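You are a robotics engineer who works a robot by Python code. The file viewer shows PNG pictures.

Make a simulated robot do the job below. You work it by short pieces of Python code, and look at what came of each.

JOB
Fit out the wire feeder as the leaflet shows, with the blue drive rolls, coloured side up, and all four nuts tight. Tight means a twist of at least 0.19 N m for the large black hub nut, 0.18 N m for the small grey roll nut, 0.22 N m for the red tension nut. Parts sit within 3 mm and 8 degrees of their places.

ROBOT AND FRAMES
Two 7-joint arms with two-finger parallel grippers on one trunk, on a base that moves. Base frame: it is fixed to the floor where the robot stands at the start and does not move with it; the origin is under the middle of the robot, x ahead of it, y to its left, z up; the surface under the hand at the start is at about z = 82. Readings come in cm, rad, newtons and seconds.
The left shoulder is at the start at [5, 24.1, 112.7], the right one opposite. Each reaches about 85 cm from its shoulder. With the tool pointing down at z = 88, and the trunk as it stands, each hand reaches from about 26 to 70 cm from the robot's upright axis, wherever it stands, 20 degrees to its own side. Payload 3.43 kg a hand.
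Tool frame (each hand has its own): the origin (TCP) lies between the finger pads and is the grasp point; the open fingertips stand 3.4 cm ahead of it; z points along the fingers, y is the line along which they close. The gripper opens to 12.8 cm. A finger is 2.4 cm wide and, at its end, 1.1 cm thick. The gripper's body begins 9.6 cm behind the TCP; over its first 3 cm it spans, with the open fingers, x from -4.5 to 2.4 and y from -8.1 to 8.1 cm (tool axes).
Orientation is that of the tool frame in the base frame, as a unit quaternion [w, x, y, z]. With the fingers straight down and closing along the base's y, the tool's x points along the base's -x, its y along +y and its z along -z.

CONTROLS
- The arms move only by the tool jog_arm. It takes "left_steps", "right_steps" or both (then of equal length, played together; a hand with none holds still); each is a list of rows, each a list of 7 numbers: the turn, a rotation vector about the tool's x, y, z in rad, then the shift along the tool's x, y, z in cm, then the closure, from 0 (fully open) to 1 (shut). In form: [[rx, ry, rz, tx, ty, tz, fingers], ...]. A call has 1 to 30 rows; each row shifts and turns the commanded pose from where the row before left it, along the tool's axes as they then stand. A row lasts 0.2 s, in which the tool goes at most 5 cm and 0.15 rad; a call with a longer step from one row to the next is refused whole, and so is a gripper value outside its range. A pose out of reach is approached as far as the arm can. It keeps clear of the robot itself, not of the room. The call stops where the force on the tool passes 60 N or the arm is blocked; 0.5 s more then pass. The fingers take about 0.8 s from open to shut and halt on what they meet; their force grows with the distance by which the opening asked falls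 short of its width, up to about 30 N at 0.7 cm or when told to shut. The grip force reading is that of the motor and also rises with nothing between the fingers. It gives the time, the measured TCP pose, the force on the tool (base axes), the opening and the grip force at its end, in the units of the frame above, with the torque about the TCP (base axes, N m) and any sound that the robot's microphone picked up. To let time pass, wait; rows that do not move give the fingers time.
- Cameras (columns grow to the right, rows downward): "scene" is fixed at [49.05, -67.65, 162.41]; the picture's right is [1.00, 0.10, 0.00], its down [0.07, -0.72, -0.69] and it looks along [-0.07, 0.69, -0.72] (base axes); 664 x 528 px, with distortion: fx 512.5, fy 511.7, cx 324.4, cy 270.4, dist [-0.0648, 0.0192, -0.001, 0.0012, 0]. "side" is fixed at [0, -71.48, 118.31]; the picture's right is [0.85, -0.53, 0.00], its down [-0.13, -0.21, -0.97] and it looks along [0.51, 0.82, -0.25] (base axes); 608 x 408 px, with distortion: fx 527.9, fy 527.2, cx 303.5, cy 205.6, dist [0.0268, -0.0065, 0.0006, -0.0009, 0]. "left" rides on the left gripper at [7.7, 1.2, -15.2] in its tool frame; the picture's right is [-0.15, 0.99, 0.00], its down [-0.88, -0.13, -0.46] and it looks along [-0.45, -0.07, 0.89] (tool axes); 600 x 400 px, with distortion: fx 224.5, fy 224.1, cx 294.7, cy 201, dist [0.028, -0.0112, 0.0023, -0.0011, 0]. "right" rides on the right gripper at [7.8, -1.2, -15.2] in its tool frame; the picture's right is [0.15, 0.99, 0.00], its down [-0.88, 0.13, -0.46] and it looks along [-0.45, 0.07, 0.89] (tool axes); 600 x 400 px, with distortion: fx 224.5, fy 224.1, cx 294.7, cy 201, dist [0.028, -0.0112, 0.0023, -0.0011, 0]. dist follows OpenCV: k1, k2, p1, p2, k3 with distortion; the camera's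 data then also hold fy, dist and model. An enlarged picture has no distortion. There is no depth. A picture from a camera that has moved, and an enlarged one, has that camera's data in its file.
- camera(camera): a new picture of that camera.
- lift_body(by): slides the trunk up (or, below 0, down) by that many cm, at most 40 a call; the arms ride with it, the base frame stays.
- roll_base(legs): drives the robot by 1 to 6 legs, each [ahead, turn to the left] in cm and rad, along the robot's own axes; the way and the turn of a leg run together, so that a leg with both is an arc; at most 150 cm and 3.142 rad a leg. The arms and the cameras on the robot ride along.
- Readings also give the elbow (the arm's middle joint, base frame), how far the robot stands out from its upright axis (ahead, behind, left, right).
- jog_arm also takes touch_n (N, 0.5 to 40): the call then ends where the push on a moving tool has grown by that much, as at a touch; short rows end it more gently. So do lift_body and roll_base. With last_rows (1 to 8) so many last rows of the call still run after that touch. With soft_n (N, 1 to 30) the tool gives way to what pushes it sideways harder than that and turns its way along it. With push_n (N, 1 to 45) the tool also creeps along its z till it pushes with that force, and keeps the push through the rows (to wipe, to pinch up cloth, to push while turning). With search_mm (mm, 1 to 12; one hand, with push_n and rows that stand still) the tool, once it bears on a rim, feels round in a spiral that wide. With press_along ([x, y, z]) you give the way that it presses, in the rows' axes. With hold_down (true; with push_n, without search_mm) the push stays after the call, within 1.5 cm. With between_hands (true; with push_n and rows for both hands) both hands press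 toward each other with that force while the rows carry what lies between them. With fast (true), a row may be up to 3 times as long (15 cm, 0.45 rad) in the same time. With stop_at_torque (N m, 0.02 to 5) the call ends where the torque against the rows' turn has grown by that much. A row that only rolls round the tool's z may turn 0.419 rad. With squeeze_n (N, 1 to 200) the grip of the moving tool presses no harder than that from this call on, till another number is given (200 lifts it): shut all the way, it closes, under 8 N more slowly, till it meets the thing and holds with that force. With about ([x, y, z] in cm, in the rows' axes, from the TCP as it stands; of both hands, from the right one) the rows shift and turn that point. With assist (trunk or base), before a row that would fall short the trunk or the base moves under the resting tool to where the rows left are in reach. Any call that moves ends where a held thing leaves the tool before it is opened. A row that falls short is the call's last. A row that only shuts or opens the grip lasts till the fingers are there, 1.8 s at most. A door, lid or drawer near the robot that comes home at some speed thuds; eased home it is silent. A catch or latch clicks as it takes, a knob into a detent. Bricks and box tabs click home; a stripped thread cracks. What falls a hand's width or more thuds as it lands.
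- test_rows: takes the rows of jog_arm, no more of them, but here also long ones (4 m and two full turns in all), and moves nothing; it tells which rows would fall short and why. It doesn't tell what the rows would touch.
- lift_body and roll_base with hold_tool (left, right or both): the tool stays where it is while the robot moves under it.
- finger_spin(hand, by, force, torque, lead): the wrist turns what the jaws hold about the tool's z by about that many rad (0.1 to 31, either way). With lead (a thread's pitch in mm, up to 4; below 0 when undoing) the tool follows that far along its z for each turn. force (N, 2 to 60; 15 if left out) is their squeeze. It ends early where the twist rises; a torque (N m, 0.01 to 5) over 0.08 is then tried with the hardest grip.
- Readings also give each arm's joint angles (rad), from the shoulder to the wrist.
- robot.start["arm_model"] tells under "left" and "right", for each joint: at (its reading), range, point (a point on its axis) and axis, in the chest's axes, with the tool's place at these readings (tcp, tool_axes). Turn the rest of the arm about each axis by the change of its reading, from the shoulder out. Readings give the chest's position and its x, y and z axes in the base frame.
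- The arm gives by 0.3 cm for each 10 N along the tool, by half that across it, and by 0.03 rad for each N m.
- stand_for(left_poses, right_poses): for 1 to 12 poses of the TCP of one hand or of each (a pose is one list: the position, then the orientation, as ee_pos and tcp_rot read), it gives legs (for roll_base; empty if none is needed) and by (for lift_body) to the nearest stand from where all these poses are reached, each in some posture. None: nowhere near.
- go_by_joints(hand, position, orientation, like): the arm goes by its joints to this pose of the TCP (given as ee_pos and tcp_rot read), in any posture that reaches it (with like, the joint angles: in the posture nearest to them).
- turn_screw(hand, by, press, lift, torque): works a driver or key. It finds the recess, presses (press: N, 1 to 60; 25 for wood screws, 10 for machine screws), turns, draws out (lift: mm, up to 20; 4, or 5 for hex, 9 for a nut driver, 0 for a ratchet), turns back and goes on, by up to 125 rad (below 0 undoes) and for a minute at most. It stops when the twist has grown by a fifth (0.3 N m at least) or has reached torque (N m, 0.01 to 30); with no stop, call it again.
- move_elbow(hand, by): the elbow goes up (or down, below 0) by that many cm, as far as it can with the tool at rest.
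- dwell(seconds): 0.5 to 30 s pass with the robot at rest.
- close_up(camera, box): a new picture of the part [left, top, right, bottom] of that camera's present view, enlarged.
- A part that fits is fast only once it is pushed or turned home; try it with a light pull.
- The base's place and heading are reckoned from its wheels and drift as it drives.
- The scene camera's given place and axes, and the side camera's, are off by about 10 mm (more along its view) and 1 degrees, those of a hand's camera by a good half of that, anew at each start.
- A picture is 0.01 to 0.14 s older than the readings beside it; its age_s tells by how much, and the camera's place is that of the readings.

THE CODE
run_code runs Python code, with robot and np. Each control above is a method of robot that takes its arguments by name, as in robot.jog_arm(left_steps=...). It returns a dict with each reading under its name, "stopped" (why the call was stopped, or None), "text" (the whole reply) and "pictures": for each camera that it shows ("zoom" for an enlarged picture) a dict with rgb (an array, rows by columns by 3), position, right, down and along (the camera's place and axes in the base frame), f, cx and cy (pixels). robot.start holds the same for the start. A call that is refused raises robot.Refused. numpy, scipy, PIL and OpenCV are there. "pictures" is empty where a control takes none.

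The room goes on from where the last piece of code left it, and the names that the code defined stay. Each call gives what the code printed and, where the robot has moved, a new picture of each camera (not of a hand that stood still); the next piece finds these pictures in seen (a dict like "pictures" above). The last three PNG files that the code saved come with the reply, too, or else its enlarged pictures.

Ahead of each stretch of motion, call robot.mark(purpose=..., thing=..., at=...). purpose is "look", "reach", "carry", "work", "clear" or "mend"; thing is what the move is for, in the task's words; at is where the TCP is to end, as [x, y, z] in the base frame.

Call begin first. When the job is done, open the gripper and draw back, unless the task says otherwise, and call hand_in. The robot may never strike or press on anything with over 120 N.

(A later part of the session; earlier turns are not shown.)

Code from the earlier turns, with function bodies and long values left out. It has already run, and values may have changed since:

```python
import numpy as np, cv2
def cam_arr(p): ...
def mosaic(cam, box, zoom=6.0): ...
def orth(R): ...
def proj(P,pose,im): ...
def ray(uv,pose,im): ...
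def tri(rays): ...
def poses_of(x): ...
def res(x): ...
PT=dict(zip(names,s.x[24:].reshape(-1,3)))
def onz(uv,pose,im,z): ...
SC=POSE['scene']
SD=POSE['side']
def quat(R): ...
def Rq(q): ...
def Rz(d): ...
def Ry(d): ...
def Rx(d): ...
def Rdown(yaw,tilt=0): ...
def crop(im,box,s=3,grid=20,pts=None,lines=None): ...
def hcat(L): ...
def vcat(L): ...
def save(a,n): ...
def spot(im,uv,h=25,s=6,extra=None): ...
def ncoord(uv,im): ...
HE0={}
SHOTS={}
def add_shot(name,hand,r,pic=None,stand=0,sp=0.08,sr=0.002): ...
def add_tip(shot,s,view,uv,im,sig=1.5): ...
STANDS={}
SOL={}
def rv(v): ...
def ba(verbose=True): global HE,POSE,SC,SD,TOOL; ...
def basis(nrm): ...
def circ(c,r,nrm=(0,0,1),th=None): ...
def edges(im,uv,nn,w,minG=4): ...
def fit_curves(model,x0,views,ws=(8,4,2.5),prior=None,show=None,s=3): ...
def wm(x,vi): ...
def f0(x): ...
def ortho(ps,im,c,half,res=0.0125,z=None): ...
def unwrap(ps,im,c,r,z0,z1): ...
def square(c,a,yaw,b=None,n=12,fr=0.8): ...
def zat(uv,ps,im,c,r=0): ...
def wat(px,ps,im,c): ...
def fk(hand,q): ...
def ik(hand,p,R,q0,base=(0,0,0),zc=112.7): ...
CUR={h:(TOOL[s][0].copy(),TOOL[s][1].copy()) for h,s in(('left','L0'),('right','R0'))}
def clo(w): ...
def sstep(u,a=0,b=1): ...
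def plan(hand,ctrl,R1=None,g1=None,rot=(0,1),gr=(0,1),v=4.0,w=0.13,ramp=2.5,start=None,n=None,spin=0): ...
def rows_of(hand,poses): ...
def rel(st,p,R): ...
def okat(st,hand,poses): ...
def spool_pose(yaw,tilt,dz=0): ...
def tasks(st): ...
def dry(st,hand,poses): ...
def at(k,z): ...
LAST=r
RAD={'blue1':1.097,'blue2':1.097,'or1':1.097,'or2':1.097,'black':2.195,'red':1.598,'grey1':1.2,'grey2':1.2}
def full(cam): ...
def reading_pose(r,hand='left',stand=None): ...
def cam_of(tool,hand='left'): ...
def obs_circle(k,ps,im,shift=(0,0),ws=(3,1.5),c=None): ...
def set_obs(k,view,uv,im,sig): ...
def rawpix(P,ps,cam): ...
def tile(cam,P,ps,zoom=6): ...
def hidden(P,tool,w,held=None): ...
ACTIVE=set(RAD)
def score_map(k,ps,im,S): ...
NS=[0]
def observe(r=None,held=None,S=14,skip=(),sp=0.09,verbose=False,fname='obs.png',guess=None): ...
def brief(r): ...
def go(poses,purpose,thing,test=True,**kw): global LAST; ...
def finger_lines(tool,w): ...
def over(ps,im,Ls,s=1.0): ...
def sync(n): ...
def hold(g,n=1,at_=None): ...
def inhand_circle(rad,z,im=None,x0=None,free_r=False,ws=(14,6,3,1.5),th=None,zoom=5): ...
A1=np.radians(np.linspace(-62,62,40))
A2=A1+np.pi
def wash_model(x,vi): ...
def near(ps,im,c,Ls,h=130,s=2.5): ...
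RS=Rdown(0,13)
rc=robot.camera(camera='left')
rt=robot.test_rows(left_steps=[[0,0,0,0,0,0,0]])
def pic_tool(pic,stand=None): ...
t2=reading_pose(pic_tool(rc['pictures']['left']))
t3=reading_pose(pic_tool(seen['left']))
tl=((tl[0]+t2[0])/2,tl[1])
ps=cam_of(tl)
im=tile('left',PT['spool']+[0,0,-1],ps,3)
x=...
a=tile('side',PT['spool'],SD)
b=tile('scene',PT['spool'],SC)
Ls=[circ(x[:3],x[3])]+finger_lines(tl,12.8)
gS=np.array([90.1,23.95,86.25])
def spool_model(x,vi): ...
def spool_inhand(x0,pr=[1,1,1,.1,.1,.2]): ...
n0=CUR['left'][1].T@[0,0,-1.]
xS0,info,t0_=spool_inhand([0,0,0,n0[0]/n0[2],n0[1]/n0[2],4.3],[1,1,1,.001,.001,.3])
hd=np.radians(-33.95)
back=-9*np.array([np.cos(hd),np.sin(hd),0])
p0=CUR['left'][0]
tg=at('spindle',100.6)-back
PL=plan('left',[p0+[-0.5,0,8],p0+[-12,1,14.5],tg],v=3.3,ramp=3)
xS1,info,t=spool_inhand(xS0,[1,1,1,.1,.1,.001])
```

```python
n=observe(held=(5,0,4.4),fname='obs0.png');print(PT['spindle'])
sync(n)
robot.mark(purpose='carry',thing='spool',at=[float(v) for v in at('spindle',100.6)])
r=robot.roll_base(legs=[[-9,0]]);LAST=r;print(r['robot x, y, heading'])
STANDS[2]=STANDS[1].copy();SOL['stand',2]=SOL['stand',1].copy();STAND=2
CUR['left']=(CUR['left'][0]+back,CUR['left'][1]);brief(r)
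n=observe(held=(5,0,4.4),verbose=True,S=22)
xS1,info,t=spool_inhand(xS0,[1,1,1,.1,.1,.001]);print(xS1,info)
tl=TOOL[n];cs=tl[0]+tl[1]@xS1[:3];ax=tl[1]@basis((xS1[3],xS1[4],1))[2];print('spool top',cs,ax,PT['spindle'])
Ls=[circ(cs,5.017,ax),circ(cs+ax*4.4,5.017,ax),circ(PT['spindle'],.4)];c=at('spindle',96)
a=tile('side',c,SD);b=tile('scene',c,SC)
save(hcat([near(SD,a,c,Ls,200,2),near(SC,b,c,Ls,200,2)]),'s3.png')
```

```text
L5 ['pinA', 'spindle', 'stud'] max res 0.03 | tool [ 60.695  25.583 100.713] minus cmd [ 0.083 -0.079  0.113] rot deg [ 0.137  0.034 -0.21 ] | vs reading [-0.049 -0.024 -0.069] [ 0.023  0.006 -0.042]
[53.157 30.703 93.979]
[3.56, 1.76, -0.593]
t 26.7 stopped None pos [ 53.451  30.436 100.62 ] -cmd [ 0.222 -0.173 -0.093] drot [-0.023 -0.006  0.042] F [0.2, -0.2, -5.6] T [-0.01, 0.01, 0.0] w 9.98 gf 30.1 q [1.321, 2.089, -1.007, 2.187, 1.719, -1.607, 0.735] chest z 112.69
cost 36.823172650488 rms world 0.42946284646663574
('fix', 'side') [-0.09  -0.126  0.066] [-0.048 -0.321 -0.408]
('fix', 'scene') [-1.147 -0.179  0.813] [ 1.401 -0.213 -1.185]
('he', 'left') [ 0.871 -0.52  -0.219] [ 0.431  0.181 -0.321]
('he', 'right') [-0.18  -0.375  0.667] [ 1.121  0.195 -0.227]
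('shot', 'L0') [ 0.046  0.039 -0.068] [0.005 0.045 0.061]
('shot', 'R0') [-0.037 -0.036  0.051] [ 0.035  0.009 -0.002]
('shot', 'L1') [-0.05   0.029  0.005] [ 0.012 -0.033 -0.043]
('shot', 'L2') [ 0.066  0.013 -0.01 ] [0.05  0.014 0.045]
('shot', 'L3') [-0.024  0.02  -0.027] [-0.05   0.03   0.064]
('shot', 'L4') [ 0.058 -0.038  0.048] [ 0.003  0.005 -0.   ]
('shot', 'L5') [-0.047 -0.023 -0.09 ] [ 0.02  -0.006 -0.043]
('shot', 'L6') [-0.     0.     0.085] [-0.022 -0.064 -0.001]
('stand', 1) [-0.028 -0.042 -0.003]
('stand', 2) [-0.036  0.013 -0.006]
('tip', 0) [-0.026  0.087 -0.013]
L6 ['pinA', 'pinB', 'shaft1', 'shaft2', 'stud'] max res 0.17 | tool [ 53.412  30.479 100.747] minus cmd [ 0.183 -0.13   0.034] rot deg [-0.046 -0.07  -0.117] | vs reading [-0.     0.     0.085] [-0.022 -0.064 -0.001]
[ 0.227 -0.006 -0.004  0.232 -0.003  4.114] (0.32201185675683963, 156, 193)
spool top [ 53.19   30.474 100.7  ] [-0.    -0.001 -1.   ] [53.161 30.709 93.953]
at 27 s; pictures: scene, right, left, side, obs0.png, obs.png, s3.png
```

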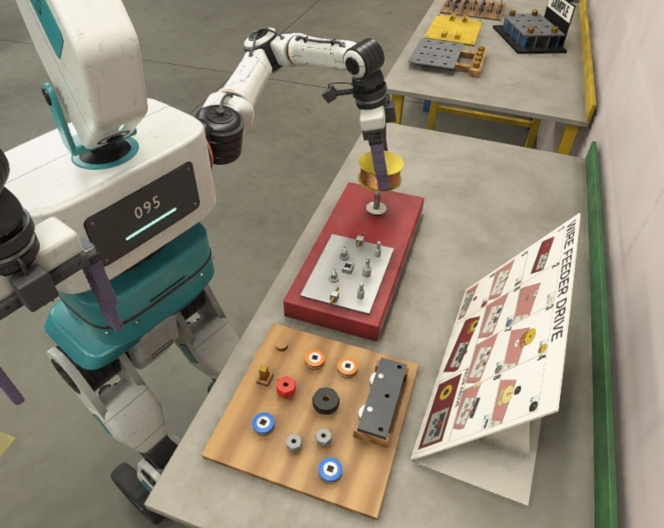

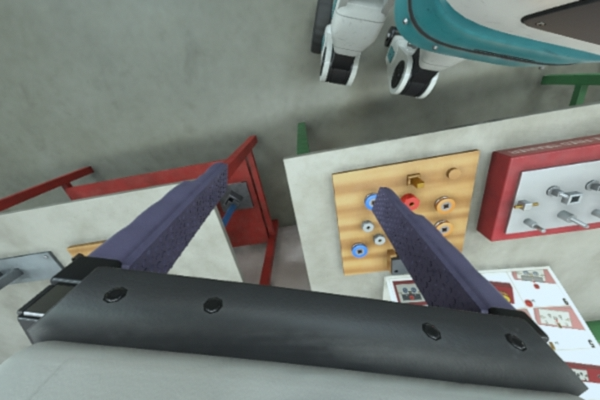

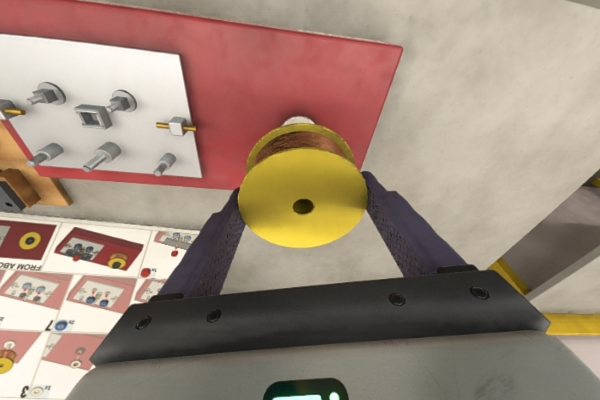

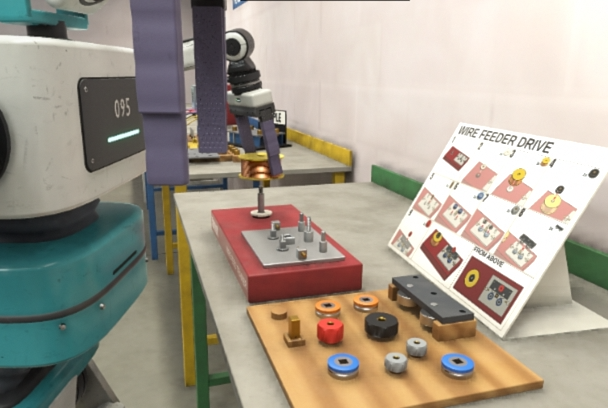

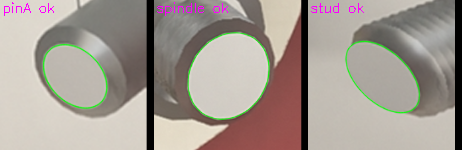

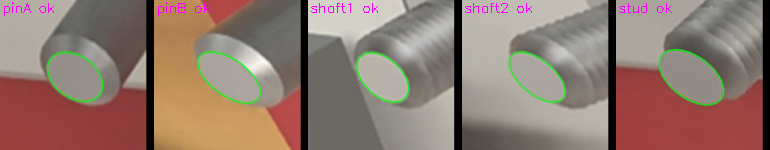

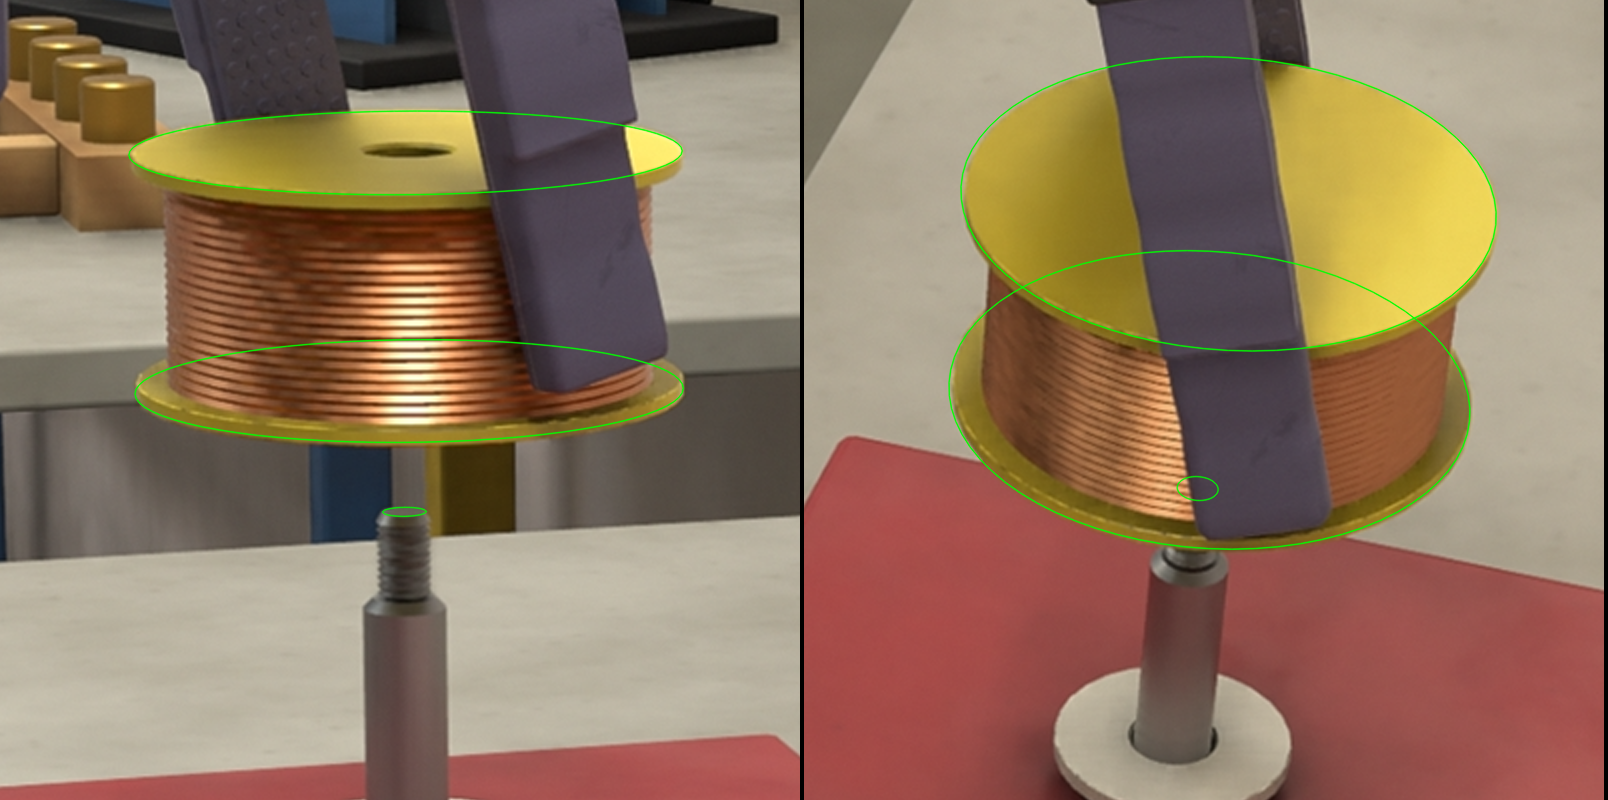

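```python
sync(n)
tg=CUR['left'][0]+np.r_[(PT['spindle']-cs)[:2],0]
PL=plan('left',[tg+[0,0,-0.7],tg+[0,0,-1.5],tg+[0,0,-3],np.r_[tg[:2],92.0]],None,v=1.2,ramp=1.5)
r=go(PL,'carry','spool',touch_n=6)
c=at('spindle',90)
a=tile('side',c,SD);b=tile('scene',c,SC);Ls=[circ(at('spindle',87.75),5.017)]
save(hcat([near(SD,a,c,Ls,200,1.7),near(SC,b,c,Ls,200,1.7)]),'s4.png')
```

```text
t 31.0 stopped stopped in row 9 (left hand): the force on the tool changed by as much as was asked; the commanded pose now lies on the row's line, as far along as the tool got pos [53.456 30.69  92.42 ] -cmd [ 0.072 -0.024  0.42 ] drot [ 0.036  0.178 -0.113] F [1.1, 0.0, -5.7] T [0.03, -0.03, -0.02] w 9.98 gf 30.1 q [1.264, 2.133, -1.283, 2.257, 1.555, -1.321, 0.756] chest z 112.72
  >> left joints allow a turn about the tool's z of: [3.665, -2.094]
  >> stopped in row 9 (left hand): the force on the tool changed by as much as was asked; the commanded pose now lies on the row's line, as far along as the tool got
at 31 s; pictures: scene, left, side, s4.png
```

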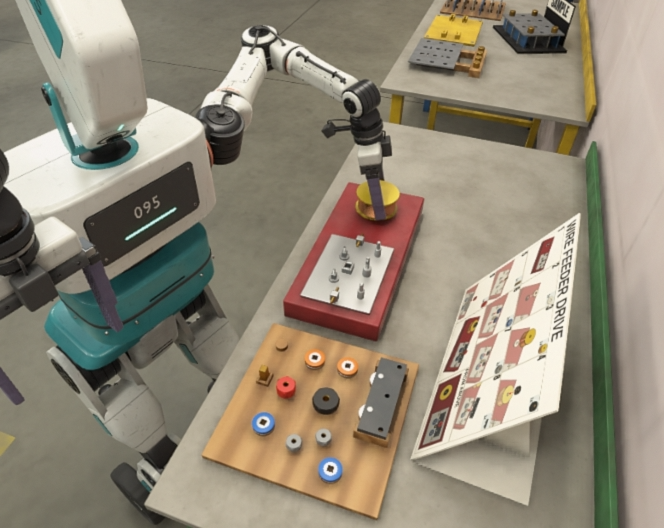

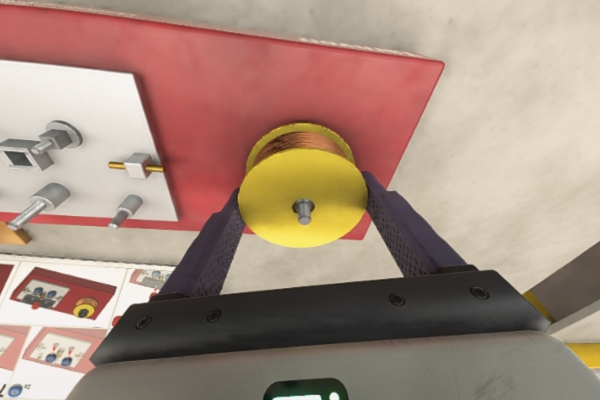

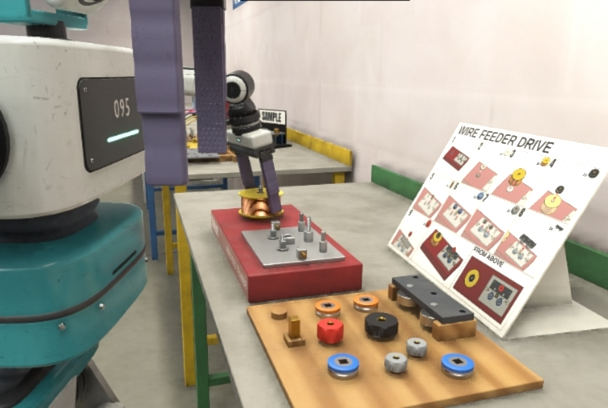

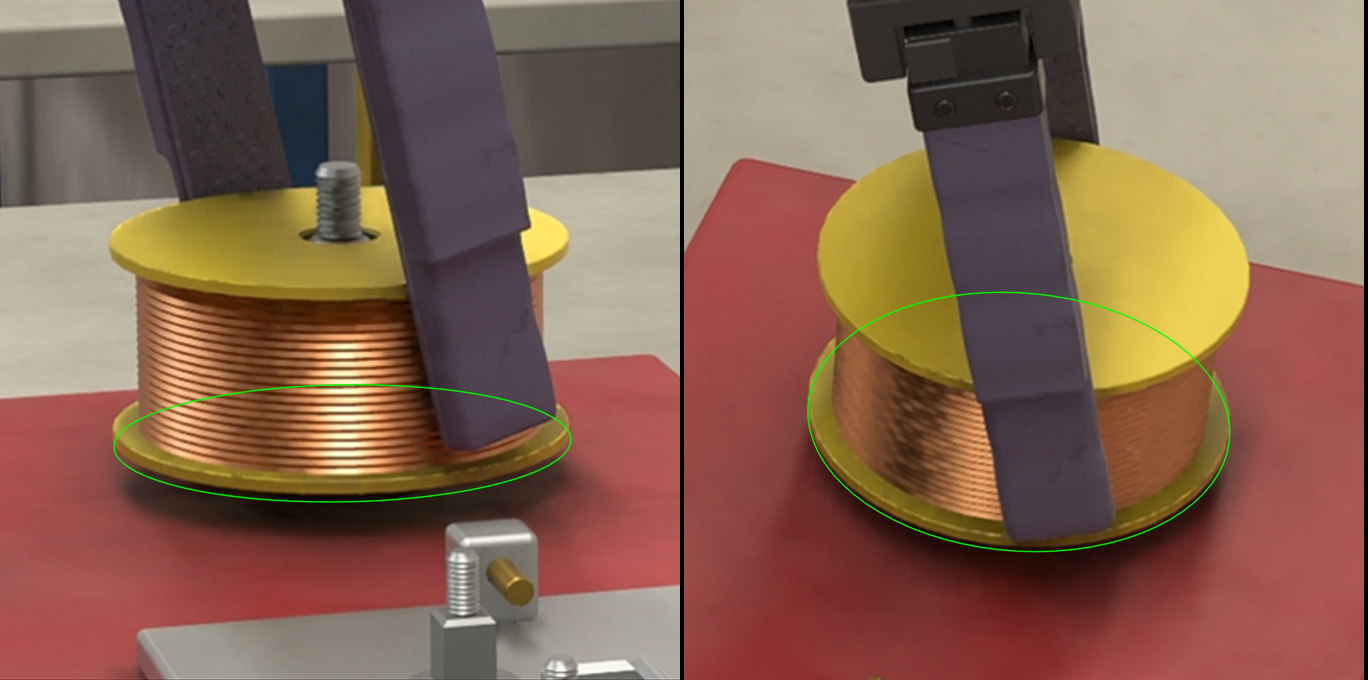

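```python
CUR['left']=(np.r_[tg[:2],92.4],PL[-1][1]);p0,R0_=CUR['left']
op=[(p0+[0,0,-0.1],R0_,1.0),(p0+[0,0,-0.1],R0_,clo(11.8))]
r=go(op+plan('left',[p0+[0,0,4.5],p0+[-0.3,-1.0,7.5]],start=op[-1],ramp=1.5),'clear','spool')
p1=CUR['left'][0];RB=Rdown(3);preB=PT['black']+[0,0,1.8+3.2]
PL=plan('left',[p1+[-1,-12,2],preB+[1,9,10],preB+[0,0,3],preB],RB,clo(6.2),rot=(0.0,0.6),gr=(0.1,0.6))
r=go(PL,'reach','black hub nut')
n=observe()
print('nut in tool',TOOL[n][1].T@(PT['black']-TOOL[n][0]))
c=at('spindle',91);a=tile('side',c,SD);b=tile('scene',c,SC);save(hcat([a['rgb'],b['rgb']]),'s5.png')
```

```text
t 32.8 stopped None pos [ 53.079  29.582 100.09 ] -cmd [-0.004 -0.132  0.19 ] drot [ 0.036  0.064 -0.113] F [0.0, -0.7, -0.1] T [0.04, -0.03, -0.04] w 11.75 gf 0.1 q [1.274, 2.098, -1.002, 2.222, 1.719, -1.559, 0.768] chest z 112.72
  >> left joints allow a turn about the tool's z of: [3.665, -2.269]
t 36.6 stopped None pos [ 44.662 -20.679  90.47 ] -cmd [-0.262 -0.049  0.164] drot [-0.109 -0.232 -0.246] F [-0.1, 0.2, -0.2] T [0.02, 0.0, 0.01] w 6.19 gf 0.2 q [1.546, 0.328, -1.489, 1.562, 1.543, -1.644, 1.878] chest z 112.51
  >> left joints allow a turn about the tool's z of: [4.887, -1.047]
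L7 ['black', 'blue1', 'blue2', 'grey1', 'or1', 'pinB', 'red'] max res 0.18 | tool [ 44.621 -20.758  90.422] minus cmd [-0.303 -0.128  0.116] rot deg [-0.012 -0.237 -0.106] | vs reading [-0.003 -0.003 -0.05 ] [ 0.097 -0.005  0.069]
nut in tool [-0.29   0.111  5.102]
at 37 s; pictures: scene, left, side, obs.png, s5.png
```

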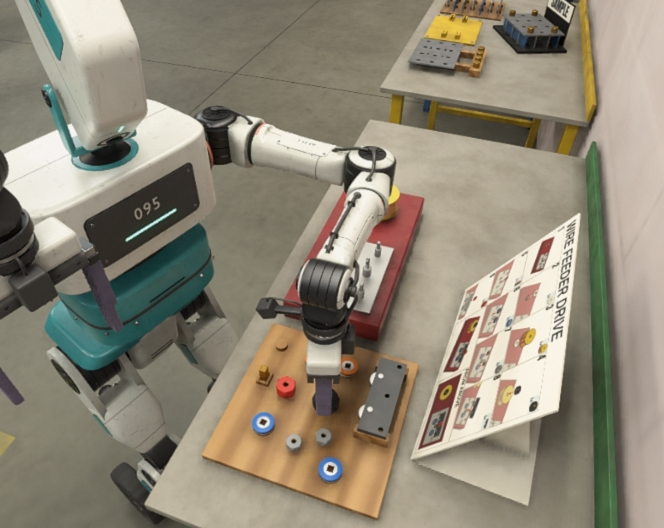

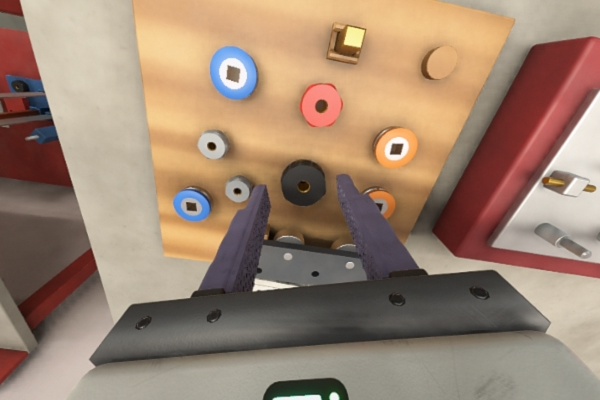

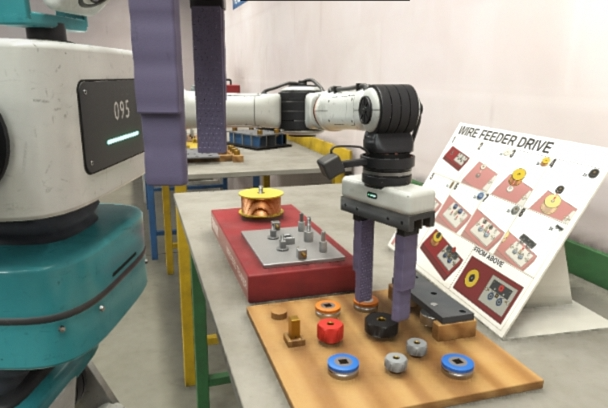

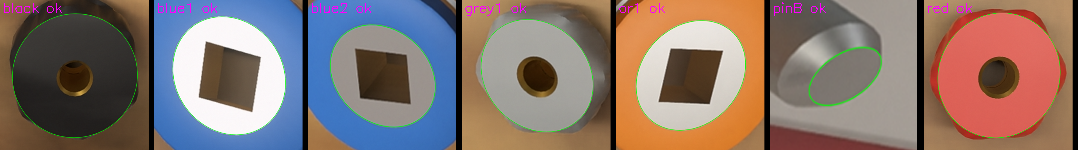

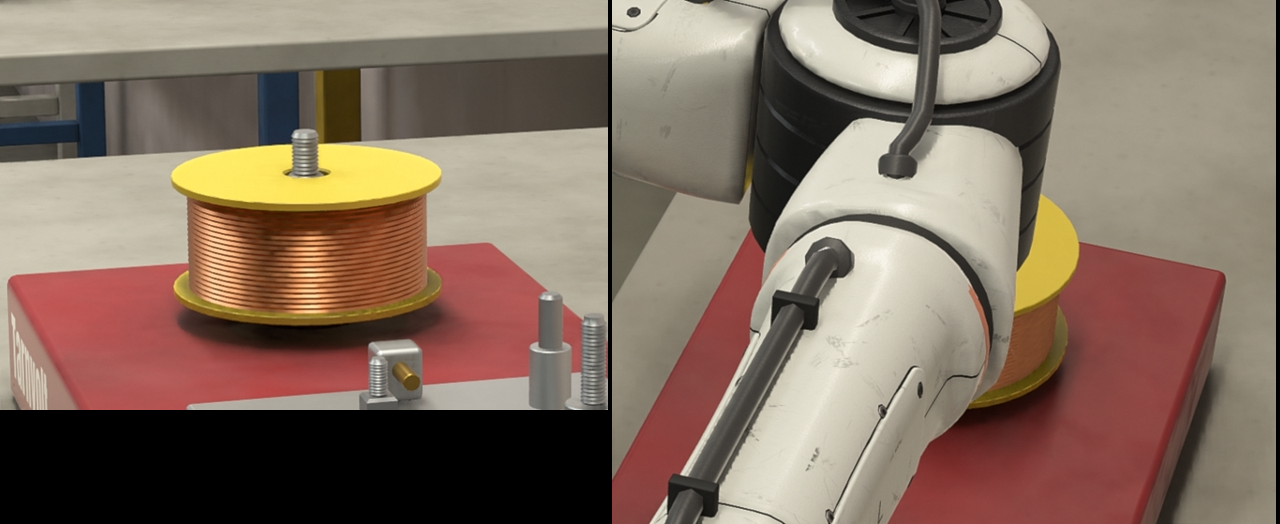

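```python
sync(n)
g=PT['black']+[0,0,1.8]
PL=plan('left',[g+[0,0,1.5],g],RB,clo(5.6),v=1.4,ramp=1.5)
r=go(PL+hold(1.0,1,PL[-1]),'reach','black hub nut',squeeze_n=15)
ACTIVE.discard('black')
def nut_inhand(k,z0,x0=None,tilt=0.01,im=None):
    im=tile('left',[0.3,0,z0],HE['left'],6) if im is None else im;rh={'black':.57,'red':.5}.get(k,.43)
    a1=np.radians(np.linspace(-75,75,50));a2=a1+np.pi
    x,info,t=fit_curves(lambda x,vi:[circ(x[:3],RAD[k],(x[3],x[4],1),a) for a in(a1,a2)],[0,0,z0,0,0] if x0 is None else x0,[(HE['left'],im)],ws=(12,6,3,1.5),prior=[1,1,1,tilt,tilt])
    return x,info,t
x,info,t=nut_inhand('black',1.8,tilt=0.001);print(x,info);save(t,'n1.png')
n=observe(held=(2.4,1.8,4));print('nut expected in tool',TOOL[n][1].T@(PT['black']-TOOL[n][0]));xN=x
```

```text
t 38.7 stopped None pos [ 45.233 -20.466  87.12 ] -cmd [ 0.307  0.167 -0.001] drot [-0.125  0.455 -0.06 ] F [0.4, -1.0, 0.4] T [0.06, 0.01, -0.01] w 4.61 gf 12.9 q [1.487, 0.342, -1.513, 1.555, 1.497, -1.595, 1.855] chest z 112.51
  >> left joints allow a turn about the tool's z of: [4.712, -1.047]
[ 0.202 -0.001  1.704 -0.    -0.   ] (0.15841979142426899, 97, 100)
L8 ['blue1', 'blue2', 'grey1', 'grey2', 'or1', 'red'] max res 0.12 | tool [ 45.103 -20.478  87.101] minus cmd [ 0.176  0.156 -0.019] rot deg [-0.116  0.396 -0.066] | vs reading [-0.017  0.051 -0.014] [ 0.01  -0.059  0.001]
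nut expected in tool [ 0.168 -0.146  1.782]
at 39 s; pictures: scene, left, side, n1.png, obs.png
```

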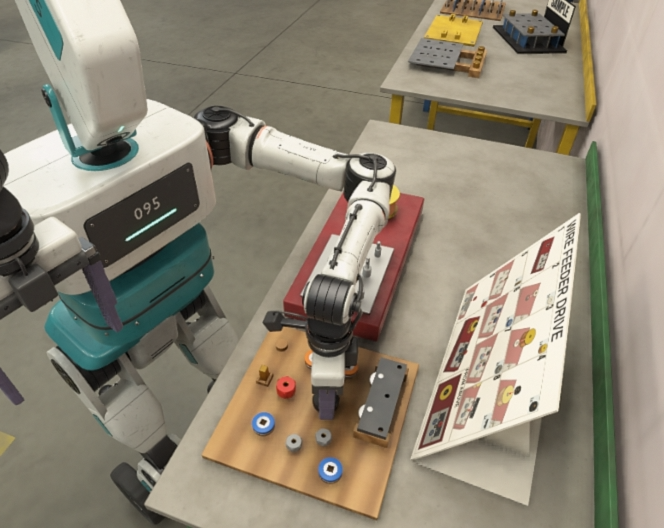

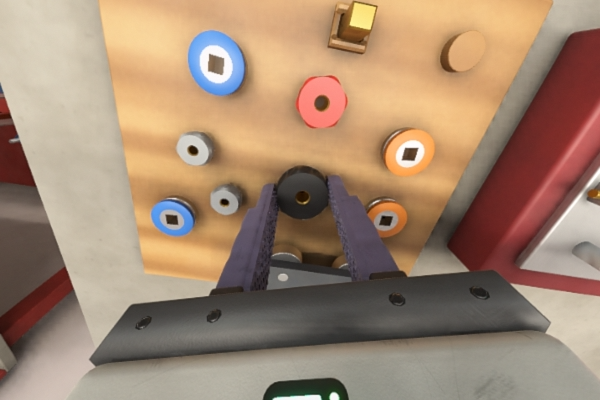

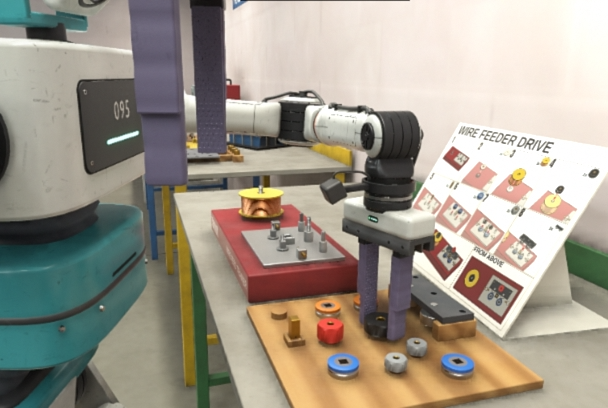

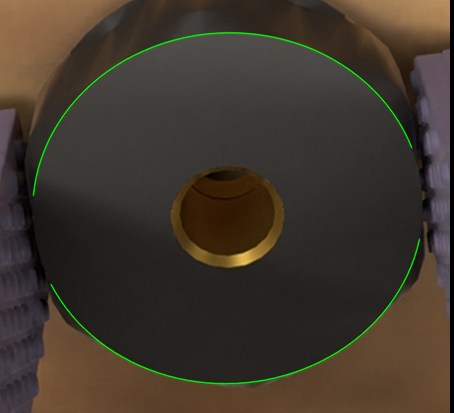

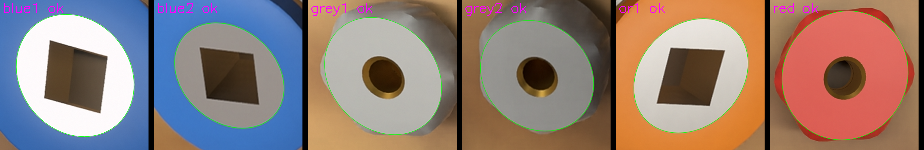

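```python
sync(n)
HN=np.array([0.19,0,1.73]);AXN=TOOL[n][1].T@[0,0,-1.]   # nut's top centre and axis in the tool
def level(R,ax):
    a=R@ax;v=np.cross(a,[0,0,-1.]);return rv(v)@R
p0=CUR['left'][0];R1=Rdown(63);R1=level(R1,np.array([AXN[0],0,AXN[2]]))
hov=at('spindle',PT['spindle'][2]+2.2+0.6)-R1@HN
PL=plan('left',[p0+[0,0,8],p0+[2,10,15],hov+[-1,-10,4],hov+[0,0,2],hov],R1,rot=(0.15,0.85),ramp=3)
r=go(PL,'carry','black hub nut')
ACTIVE.discard('spindle')
n=observe(held=(5,1.7,11),fname='obs0.png')
r=robot.dwell(seconds=0.6);LAST=r;brief(r)
n=observe(held=(5,1.7,11))
```

```text
t 43.2 stopped None pos [53.49  31.003 98.74 ] -cmd [0.237 0.119 0.255] drot [ 0.32  -0.339  0.166] F [0.3, 0.0, -0.4] T [0.0, 0.0, 0.0] w 4.61 gf 13.2 q [1.562, 1.909, -1.234, 2.016, 1.719, -1.864, 1.826] chest z 112.62
  >> left joints allow a turn about the tool's z of: [4.712, -1.222]
Traceback (most recent call last):
  File "code42", line 11, in <module>
    n=observe(held=(5,1.7,11),fname='obs0.png')
  File "code24", line 68, in observe
    print(name,used,'max res',np.round(max(e),2),'| tool',p,'minus cmd',p-CUR['left'][0],'rot deg',np.degrees(Rot.from_matrix(R@CUR['left'][1].T).as_rotvec()),'| vs reading',SOL['shot',name][:3],np.degrees(SOL['shot',name][3:]))
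                                       ~~~^^^
ValueError: max() iterable argument is empty
at 43 s; pictures: scene, left, side, obs0.png
```

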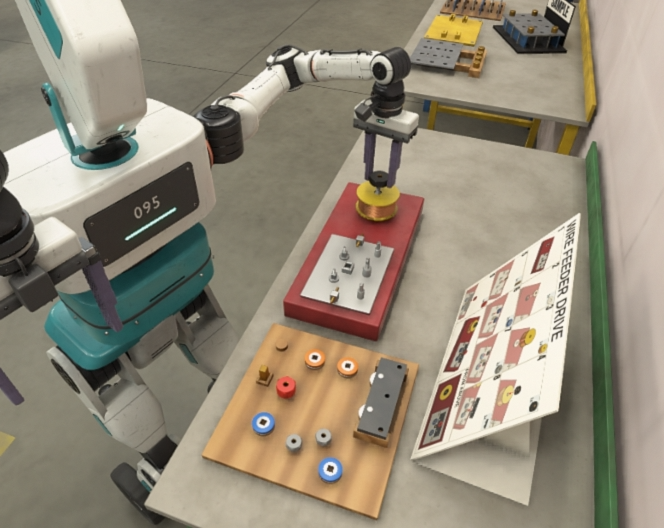

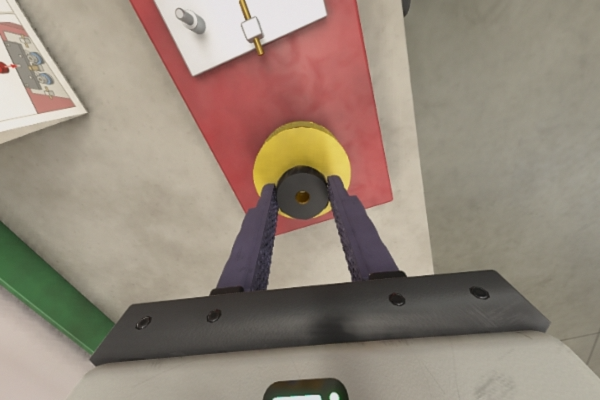

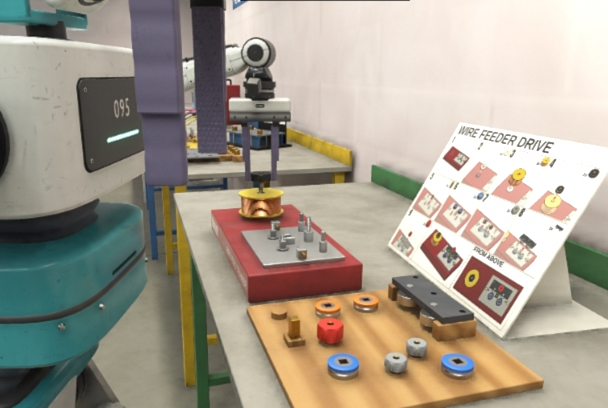

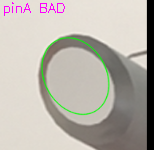

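```python
bad='L%d'%NS[0];SHOTS.pop(bad,None);SOL.pop(('shot',bad),None)
def fixed_views(c): return [(SD,tile('side',c,SD)),(SC,tile('scene',c,SC))]
def nut_world(k,c0,vs=None,ws=(10,5,2,1.5)):
    vs=fixed_views(c0) if vs is None else vs
    x,info,t=fit_curves(lambda x,vi:[circ(x[:3],RAD[k])],c0,vs,ws=ws);return x,info,t,vs
tl=reading_pose(LAST);c0=tl[0]+tl[1]@HN
x1,info,t1,vs=nut_world('black',c0-[.1,.05,.1]);print('reading',c0,'seen',x1,info,'spindle',PT['spindle'])
h1=tile('left',[0,0,6],HE['left'],3.3)
r=robot.dwell(seconds=0.6);LAST=r;brief(r)
x2,info,t2,vs=nut_world('black',x1);print('seen',x2,info)
h2=tile('left',[0,0,6],HE['left'],3.3)
xsp,info,t3=fit_curves(lambda x,vi:[circ(x[:3],x[3])],[*at('spindle',92.28),4.99],vs,ws=(3,2,1.5));print('spool',xsp,info)
for h in(h1,h2):
    x,info,t4=fit_curves(lambda x,vi:[circ(x[:3],5.017,th=np.radians(np.linspace(a,b,40))) for a,b in((50,120),(-120,-50))],[0.3,0,6.3],[(HE['left'],h)],ws=(10,5,2));print('spool in tool',x,info)
xN,info,t5=nut_inhand('black',1.8,xN,tilt=0.001);print(xN)
c=PT['spindle']+[0,0,1];Ls=[circ(x2,2.195),circ(x2-[0,0,2.2],.5),circ(PT['spindle'],.4)]
save(vcat([hcat([near(*vs[0],c,Ls,110,3),near(*vs[1],c,Ls,110,3)]),hcat([t3,t4,t5])]),'n2.png')
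```

```text
reading [53.409 30.832 97.01 ] seen [53.217 30.664 96.904] (0.28813994079239674, 116, 146) spindle [53.161 30.704 93.956]
t 43.8 stopped None pos [53.49  30.973 98.73 ] -cmd [0.237 0.089 0.245] drot [ 0.358 -0.182  0.166] F [-0.4, 0.7, -0.2] T [-0.01, 0.02, 0.01] w 4.61 gf 13.4 q [1.564, 1.908, -1.236, 2.016, 1.719, -1.864, 1.827] chest z 112.63
seen [53.205 30.639 96.922] (0.2498591252680445, 119, 146)
spool [53.176 30.637 92.382  4.994] (0.258399516709935, 124, 146)
spool in tool [0.165 0.016 6.414] (0.12211682666956591, 70, 80)
spool in tool [0.137 0.02  6.441] (0.15226017245252157, 70, 80)
[ 0.204 -0.001  1.707 -0.001 -0.   ]
at 44 s; pictures: scene, side, n2.png
```

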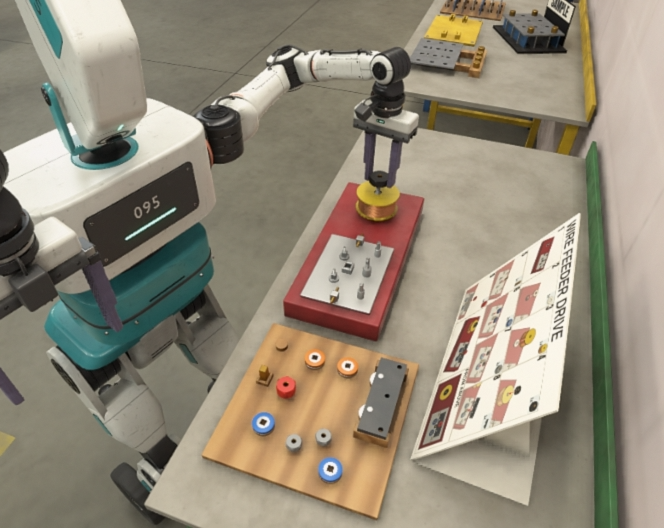

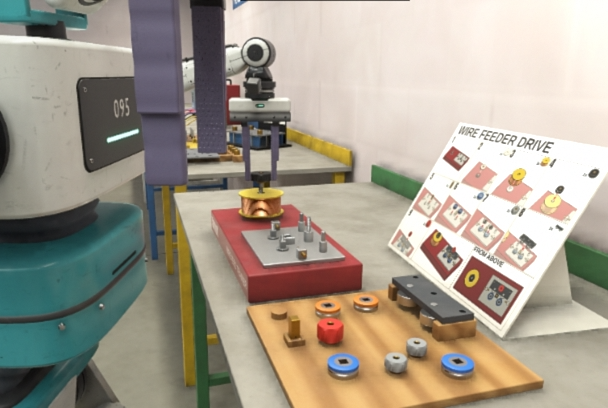

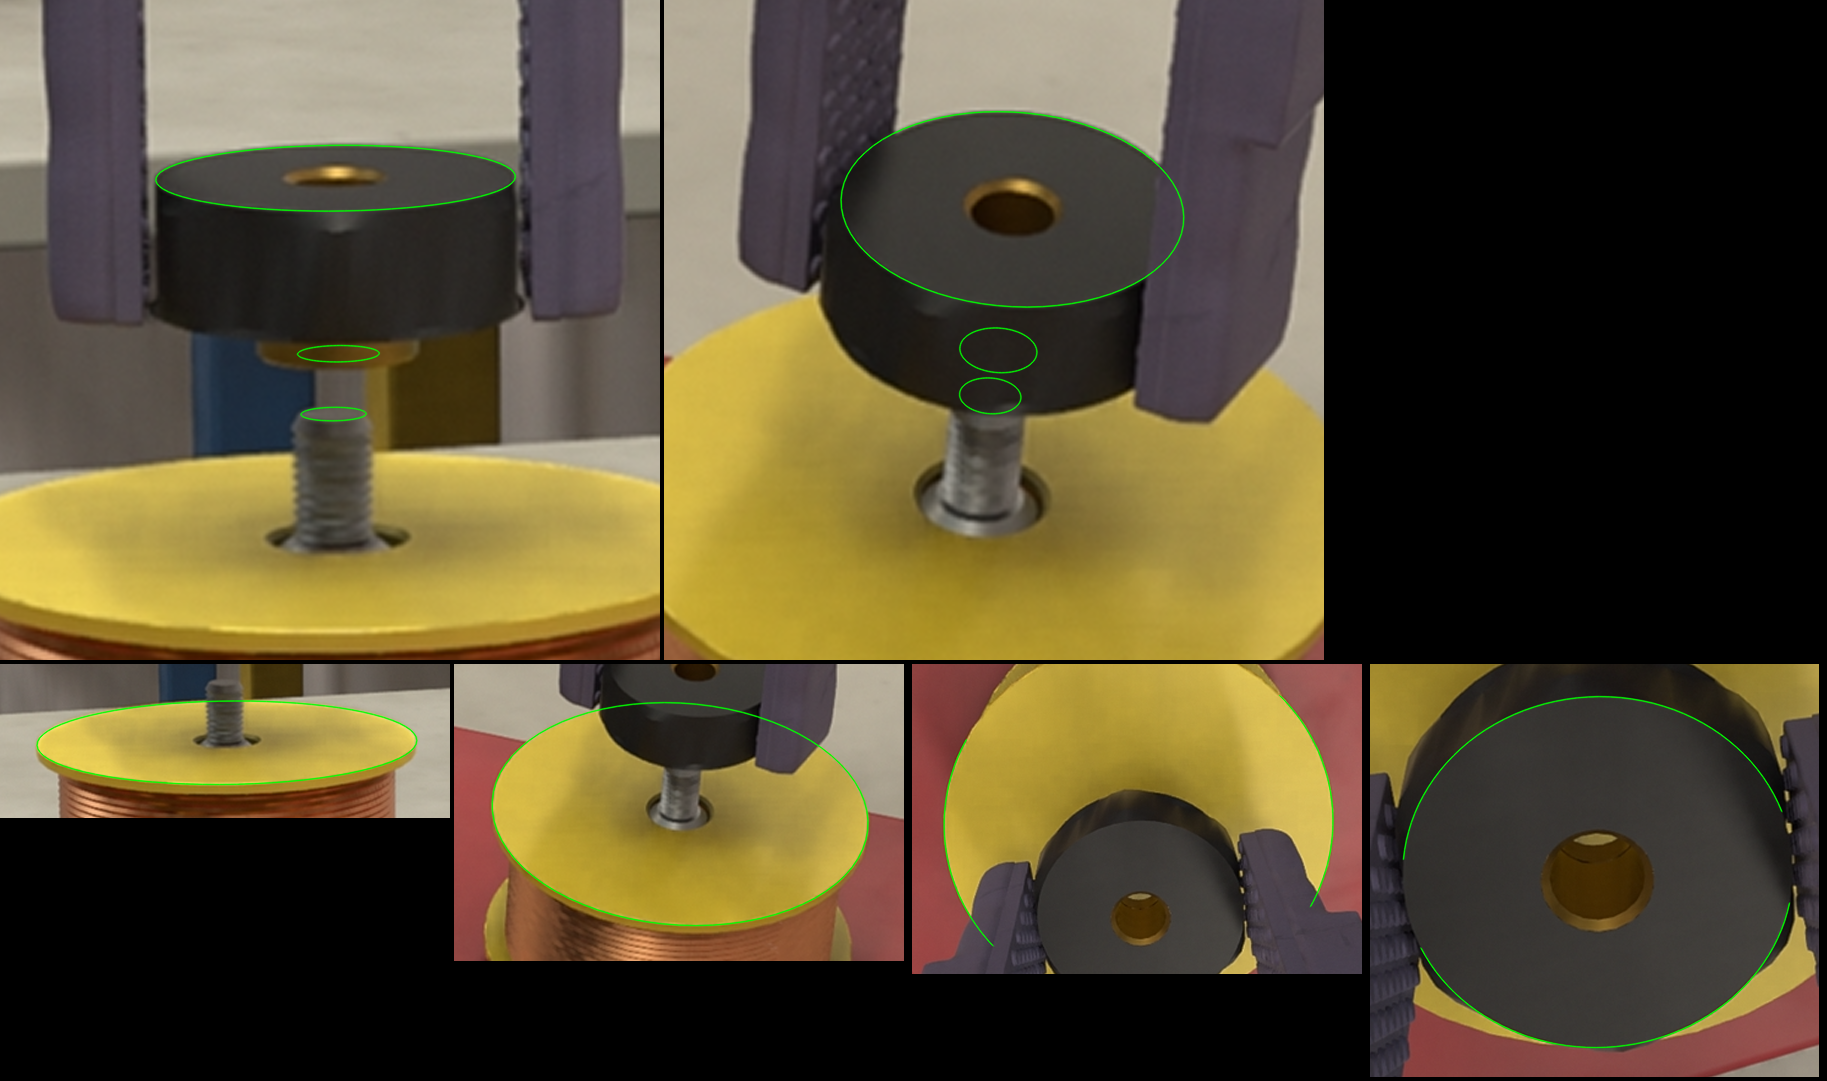

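```python
p0,R0_=CUR['left'];CUR['left']=(x2-R0_@HN,R0_);p0=CUR['left'][0]
tg=p0+[-0.035,0.05,0]
PL=[(tg+[0,0,-z],R0_,1.0) for z in np.arange(0.2,2.21,0.2)]
r=go(PL,'carry','black hub nut',touch_n=3)
tl=reading_pose(LAST);c0=tl[0]+tl[1]@HN
x3,info,t2,vs=nut_world('black',np.r_[PT['spindle'][:2],c0[2]]);print('seen',x3,info)
c=PT['spindle']+[0,0,.5];Ls=[circ(x3,2.195)]
save(hcat([near(*vs[0],c,Ls,110,3),near(*vs[1],c,Ls,110,3)]),'n3.png')
```

```text
t 46.1 stopped stopped in row 9 (left hand): the force on the tool changed by as much as was asked; the commanded pose now lies on the row's line, as far along as the tool got pos [53.33  30.963 97.12 ] -cmd [0.067 0.094 0.67 ] drot [ 0.32  -0.339  0.166] F [3.5, 0.7, 1.9] T [-0.02, -0.03, -0.02] w 4.61 gf 13.6 q [1.475, 1.941, -1.23, 2.037, 1.717, -1.775, 1.815] chest z 112.64
  >> left joints allow a turn about the tool's z of: [4.712, -1.222]
  >> stopped in row 9 (left hand): the force on the tool changed by as much as was asked; the commanded pose now lies on the row's line, as far along as the tool got
seen [53.141 30.683 95.233] (0.13930768722892034, 117, 146)
at 46 s; pictures: scene, left, side, n3.png
```

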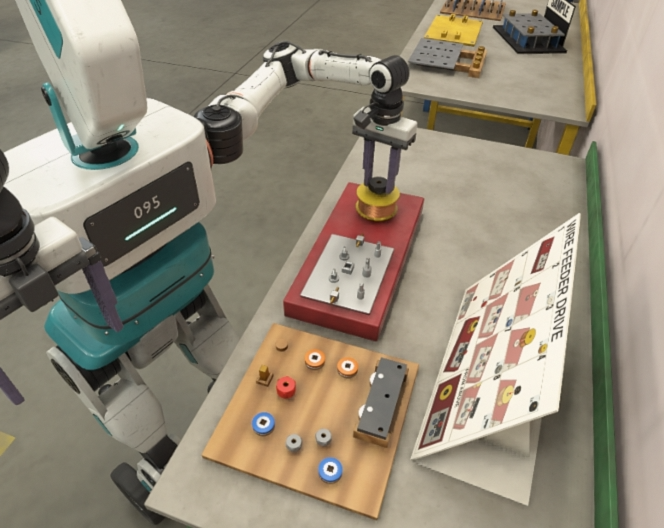

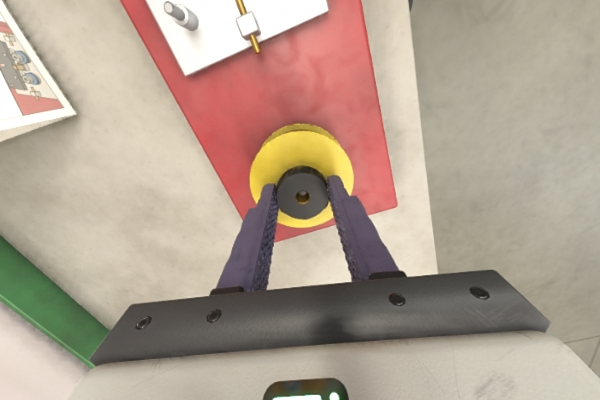

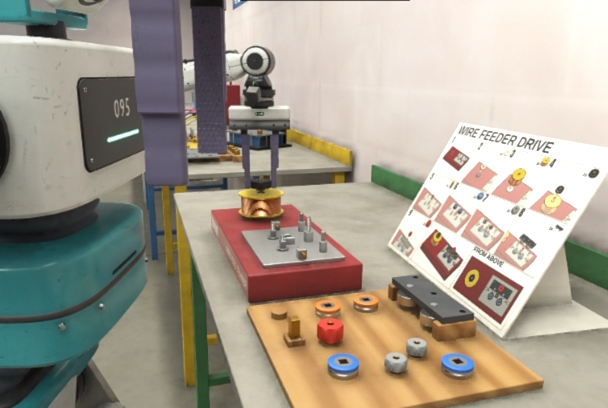

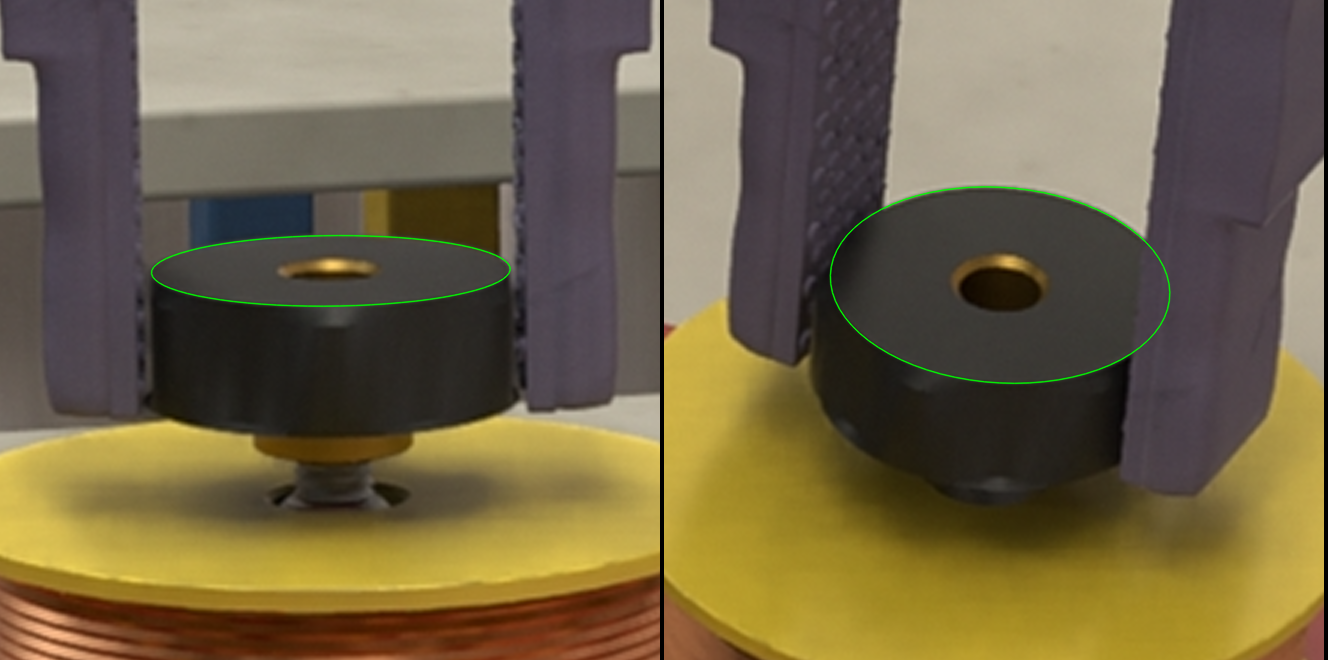

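```python
tl=reading_pose(LAST);print('tool z',tl[1][:,2],'cmd z',R0_[:,2])
CUR['left']=(np.r_[tg[:2],x3[2]+HN[2]],R0_)
d=R0_.T@[0.07,0.015,0]
rows=[[0,0,0.12,float(d[0]),float(d[1]),0,1.0]]+[[0,0,a,0,0,0,1.0] for a in [0.24]+[0.32]*11+[0.22,0.1]]
robot.mark(purpose='work',thing='black hub nut',at=[float(v) for v in CUR['left'][0]])
r=robot.jog_arm(left_steps=rows,about=[0.2,0,0],push_n=4,stop_at_torque=0.15);LAST=r;print(r['text'])
tl=reading_pose(LAST);c0=tl[0]+tl[1]@HN
x4,info,t2,vs=nut_world('black',x3-[0,0,.1],ws=(5,2,1.5));print('seen',x4,info,c0)
xN,info,t5=nut_inhand('black',1.8,xN,tilt=0.001);print(xN)
save(hcat([near(*vs[0],c,[circ(x4,2.195)],110,3),near(*vs[1],c,[circ(x4,2.195)],110,3),t5]),'n4.png')
```

```text
tool z [ 0.003 -0.001 -1.   ] cmd z [-0.003 -0.006 -1.   ]
clock: 49.6
left_ee_pos: [52.98, 31.04, 97.02]
left_tcp_rot: [0.001, 1.0, 0.022, 0.0]
left_force: [3.1, -0.4, 2.8]
left_wrist_torque: [0.25, 0.03, 0.06]
left_gripper_width: 4.61
left_finger_force: 13.3
left_joint angles: [1.417, 1.951, -1.196, 2.047, 1.73, -1.751, -2.386]
left_elbow: [29.34, 48.78, 114.99]
right_ee_pos: [14.01, -33.88, 115.05]
right_tcp_rot: [0.0, 0.291, 0.957, 0.0]
right_force: [-0.2, 0.2, -0.3]
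right_wrist_torque: [0.02, -0.01, -0.01]
right_gripper_width: 12.81
right_finger_force: 0.1
right_joint angles: [-0.061, 2.361, 0.723, 2.046, -0.604, 1.618, -2.307]
right_elbow: [-15.34, -40.08, 135.62]
left joints allow a turn about the tool's z of: [0.524, -5.411]
trunk travel left (down, up): [-29.8, 10.3]
robot x, y, heading: [3.53, 1.78, -0.593]
stands out: [34.2, 28.0, 59.2, 52.3]
chest position: [3.26, 1.68, 112.64]
chest axes: [[0.8304, -0.5571, -0.0002], [0.5571, 0.8304, 0.0002], [0.0001, -0.0002, 1.0]]
seen [53.153 30.684 95.138] (0.22574658190264718, 59, 146) [53.319 30.818 95.29 ]
[ 0.35   0.013  1.361  0.056 -0.   ]
at 50 s; pictures: scene, left, side, n4.png
```

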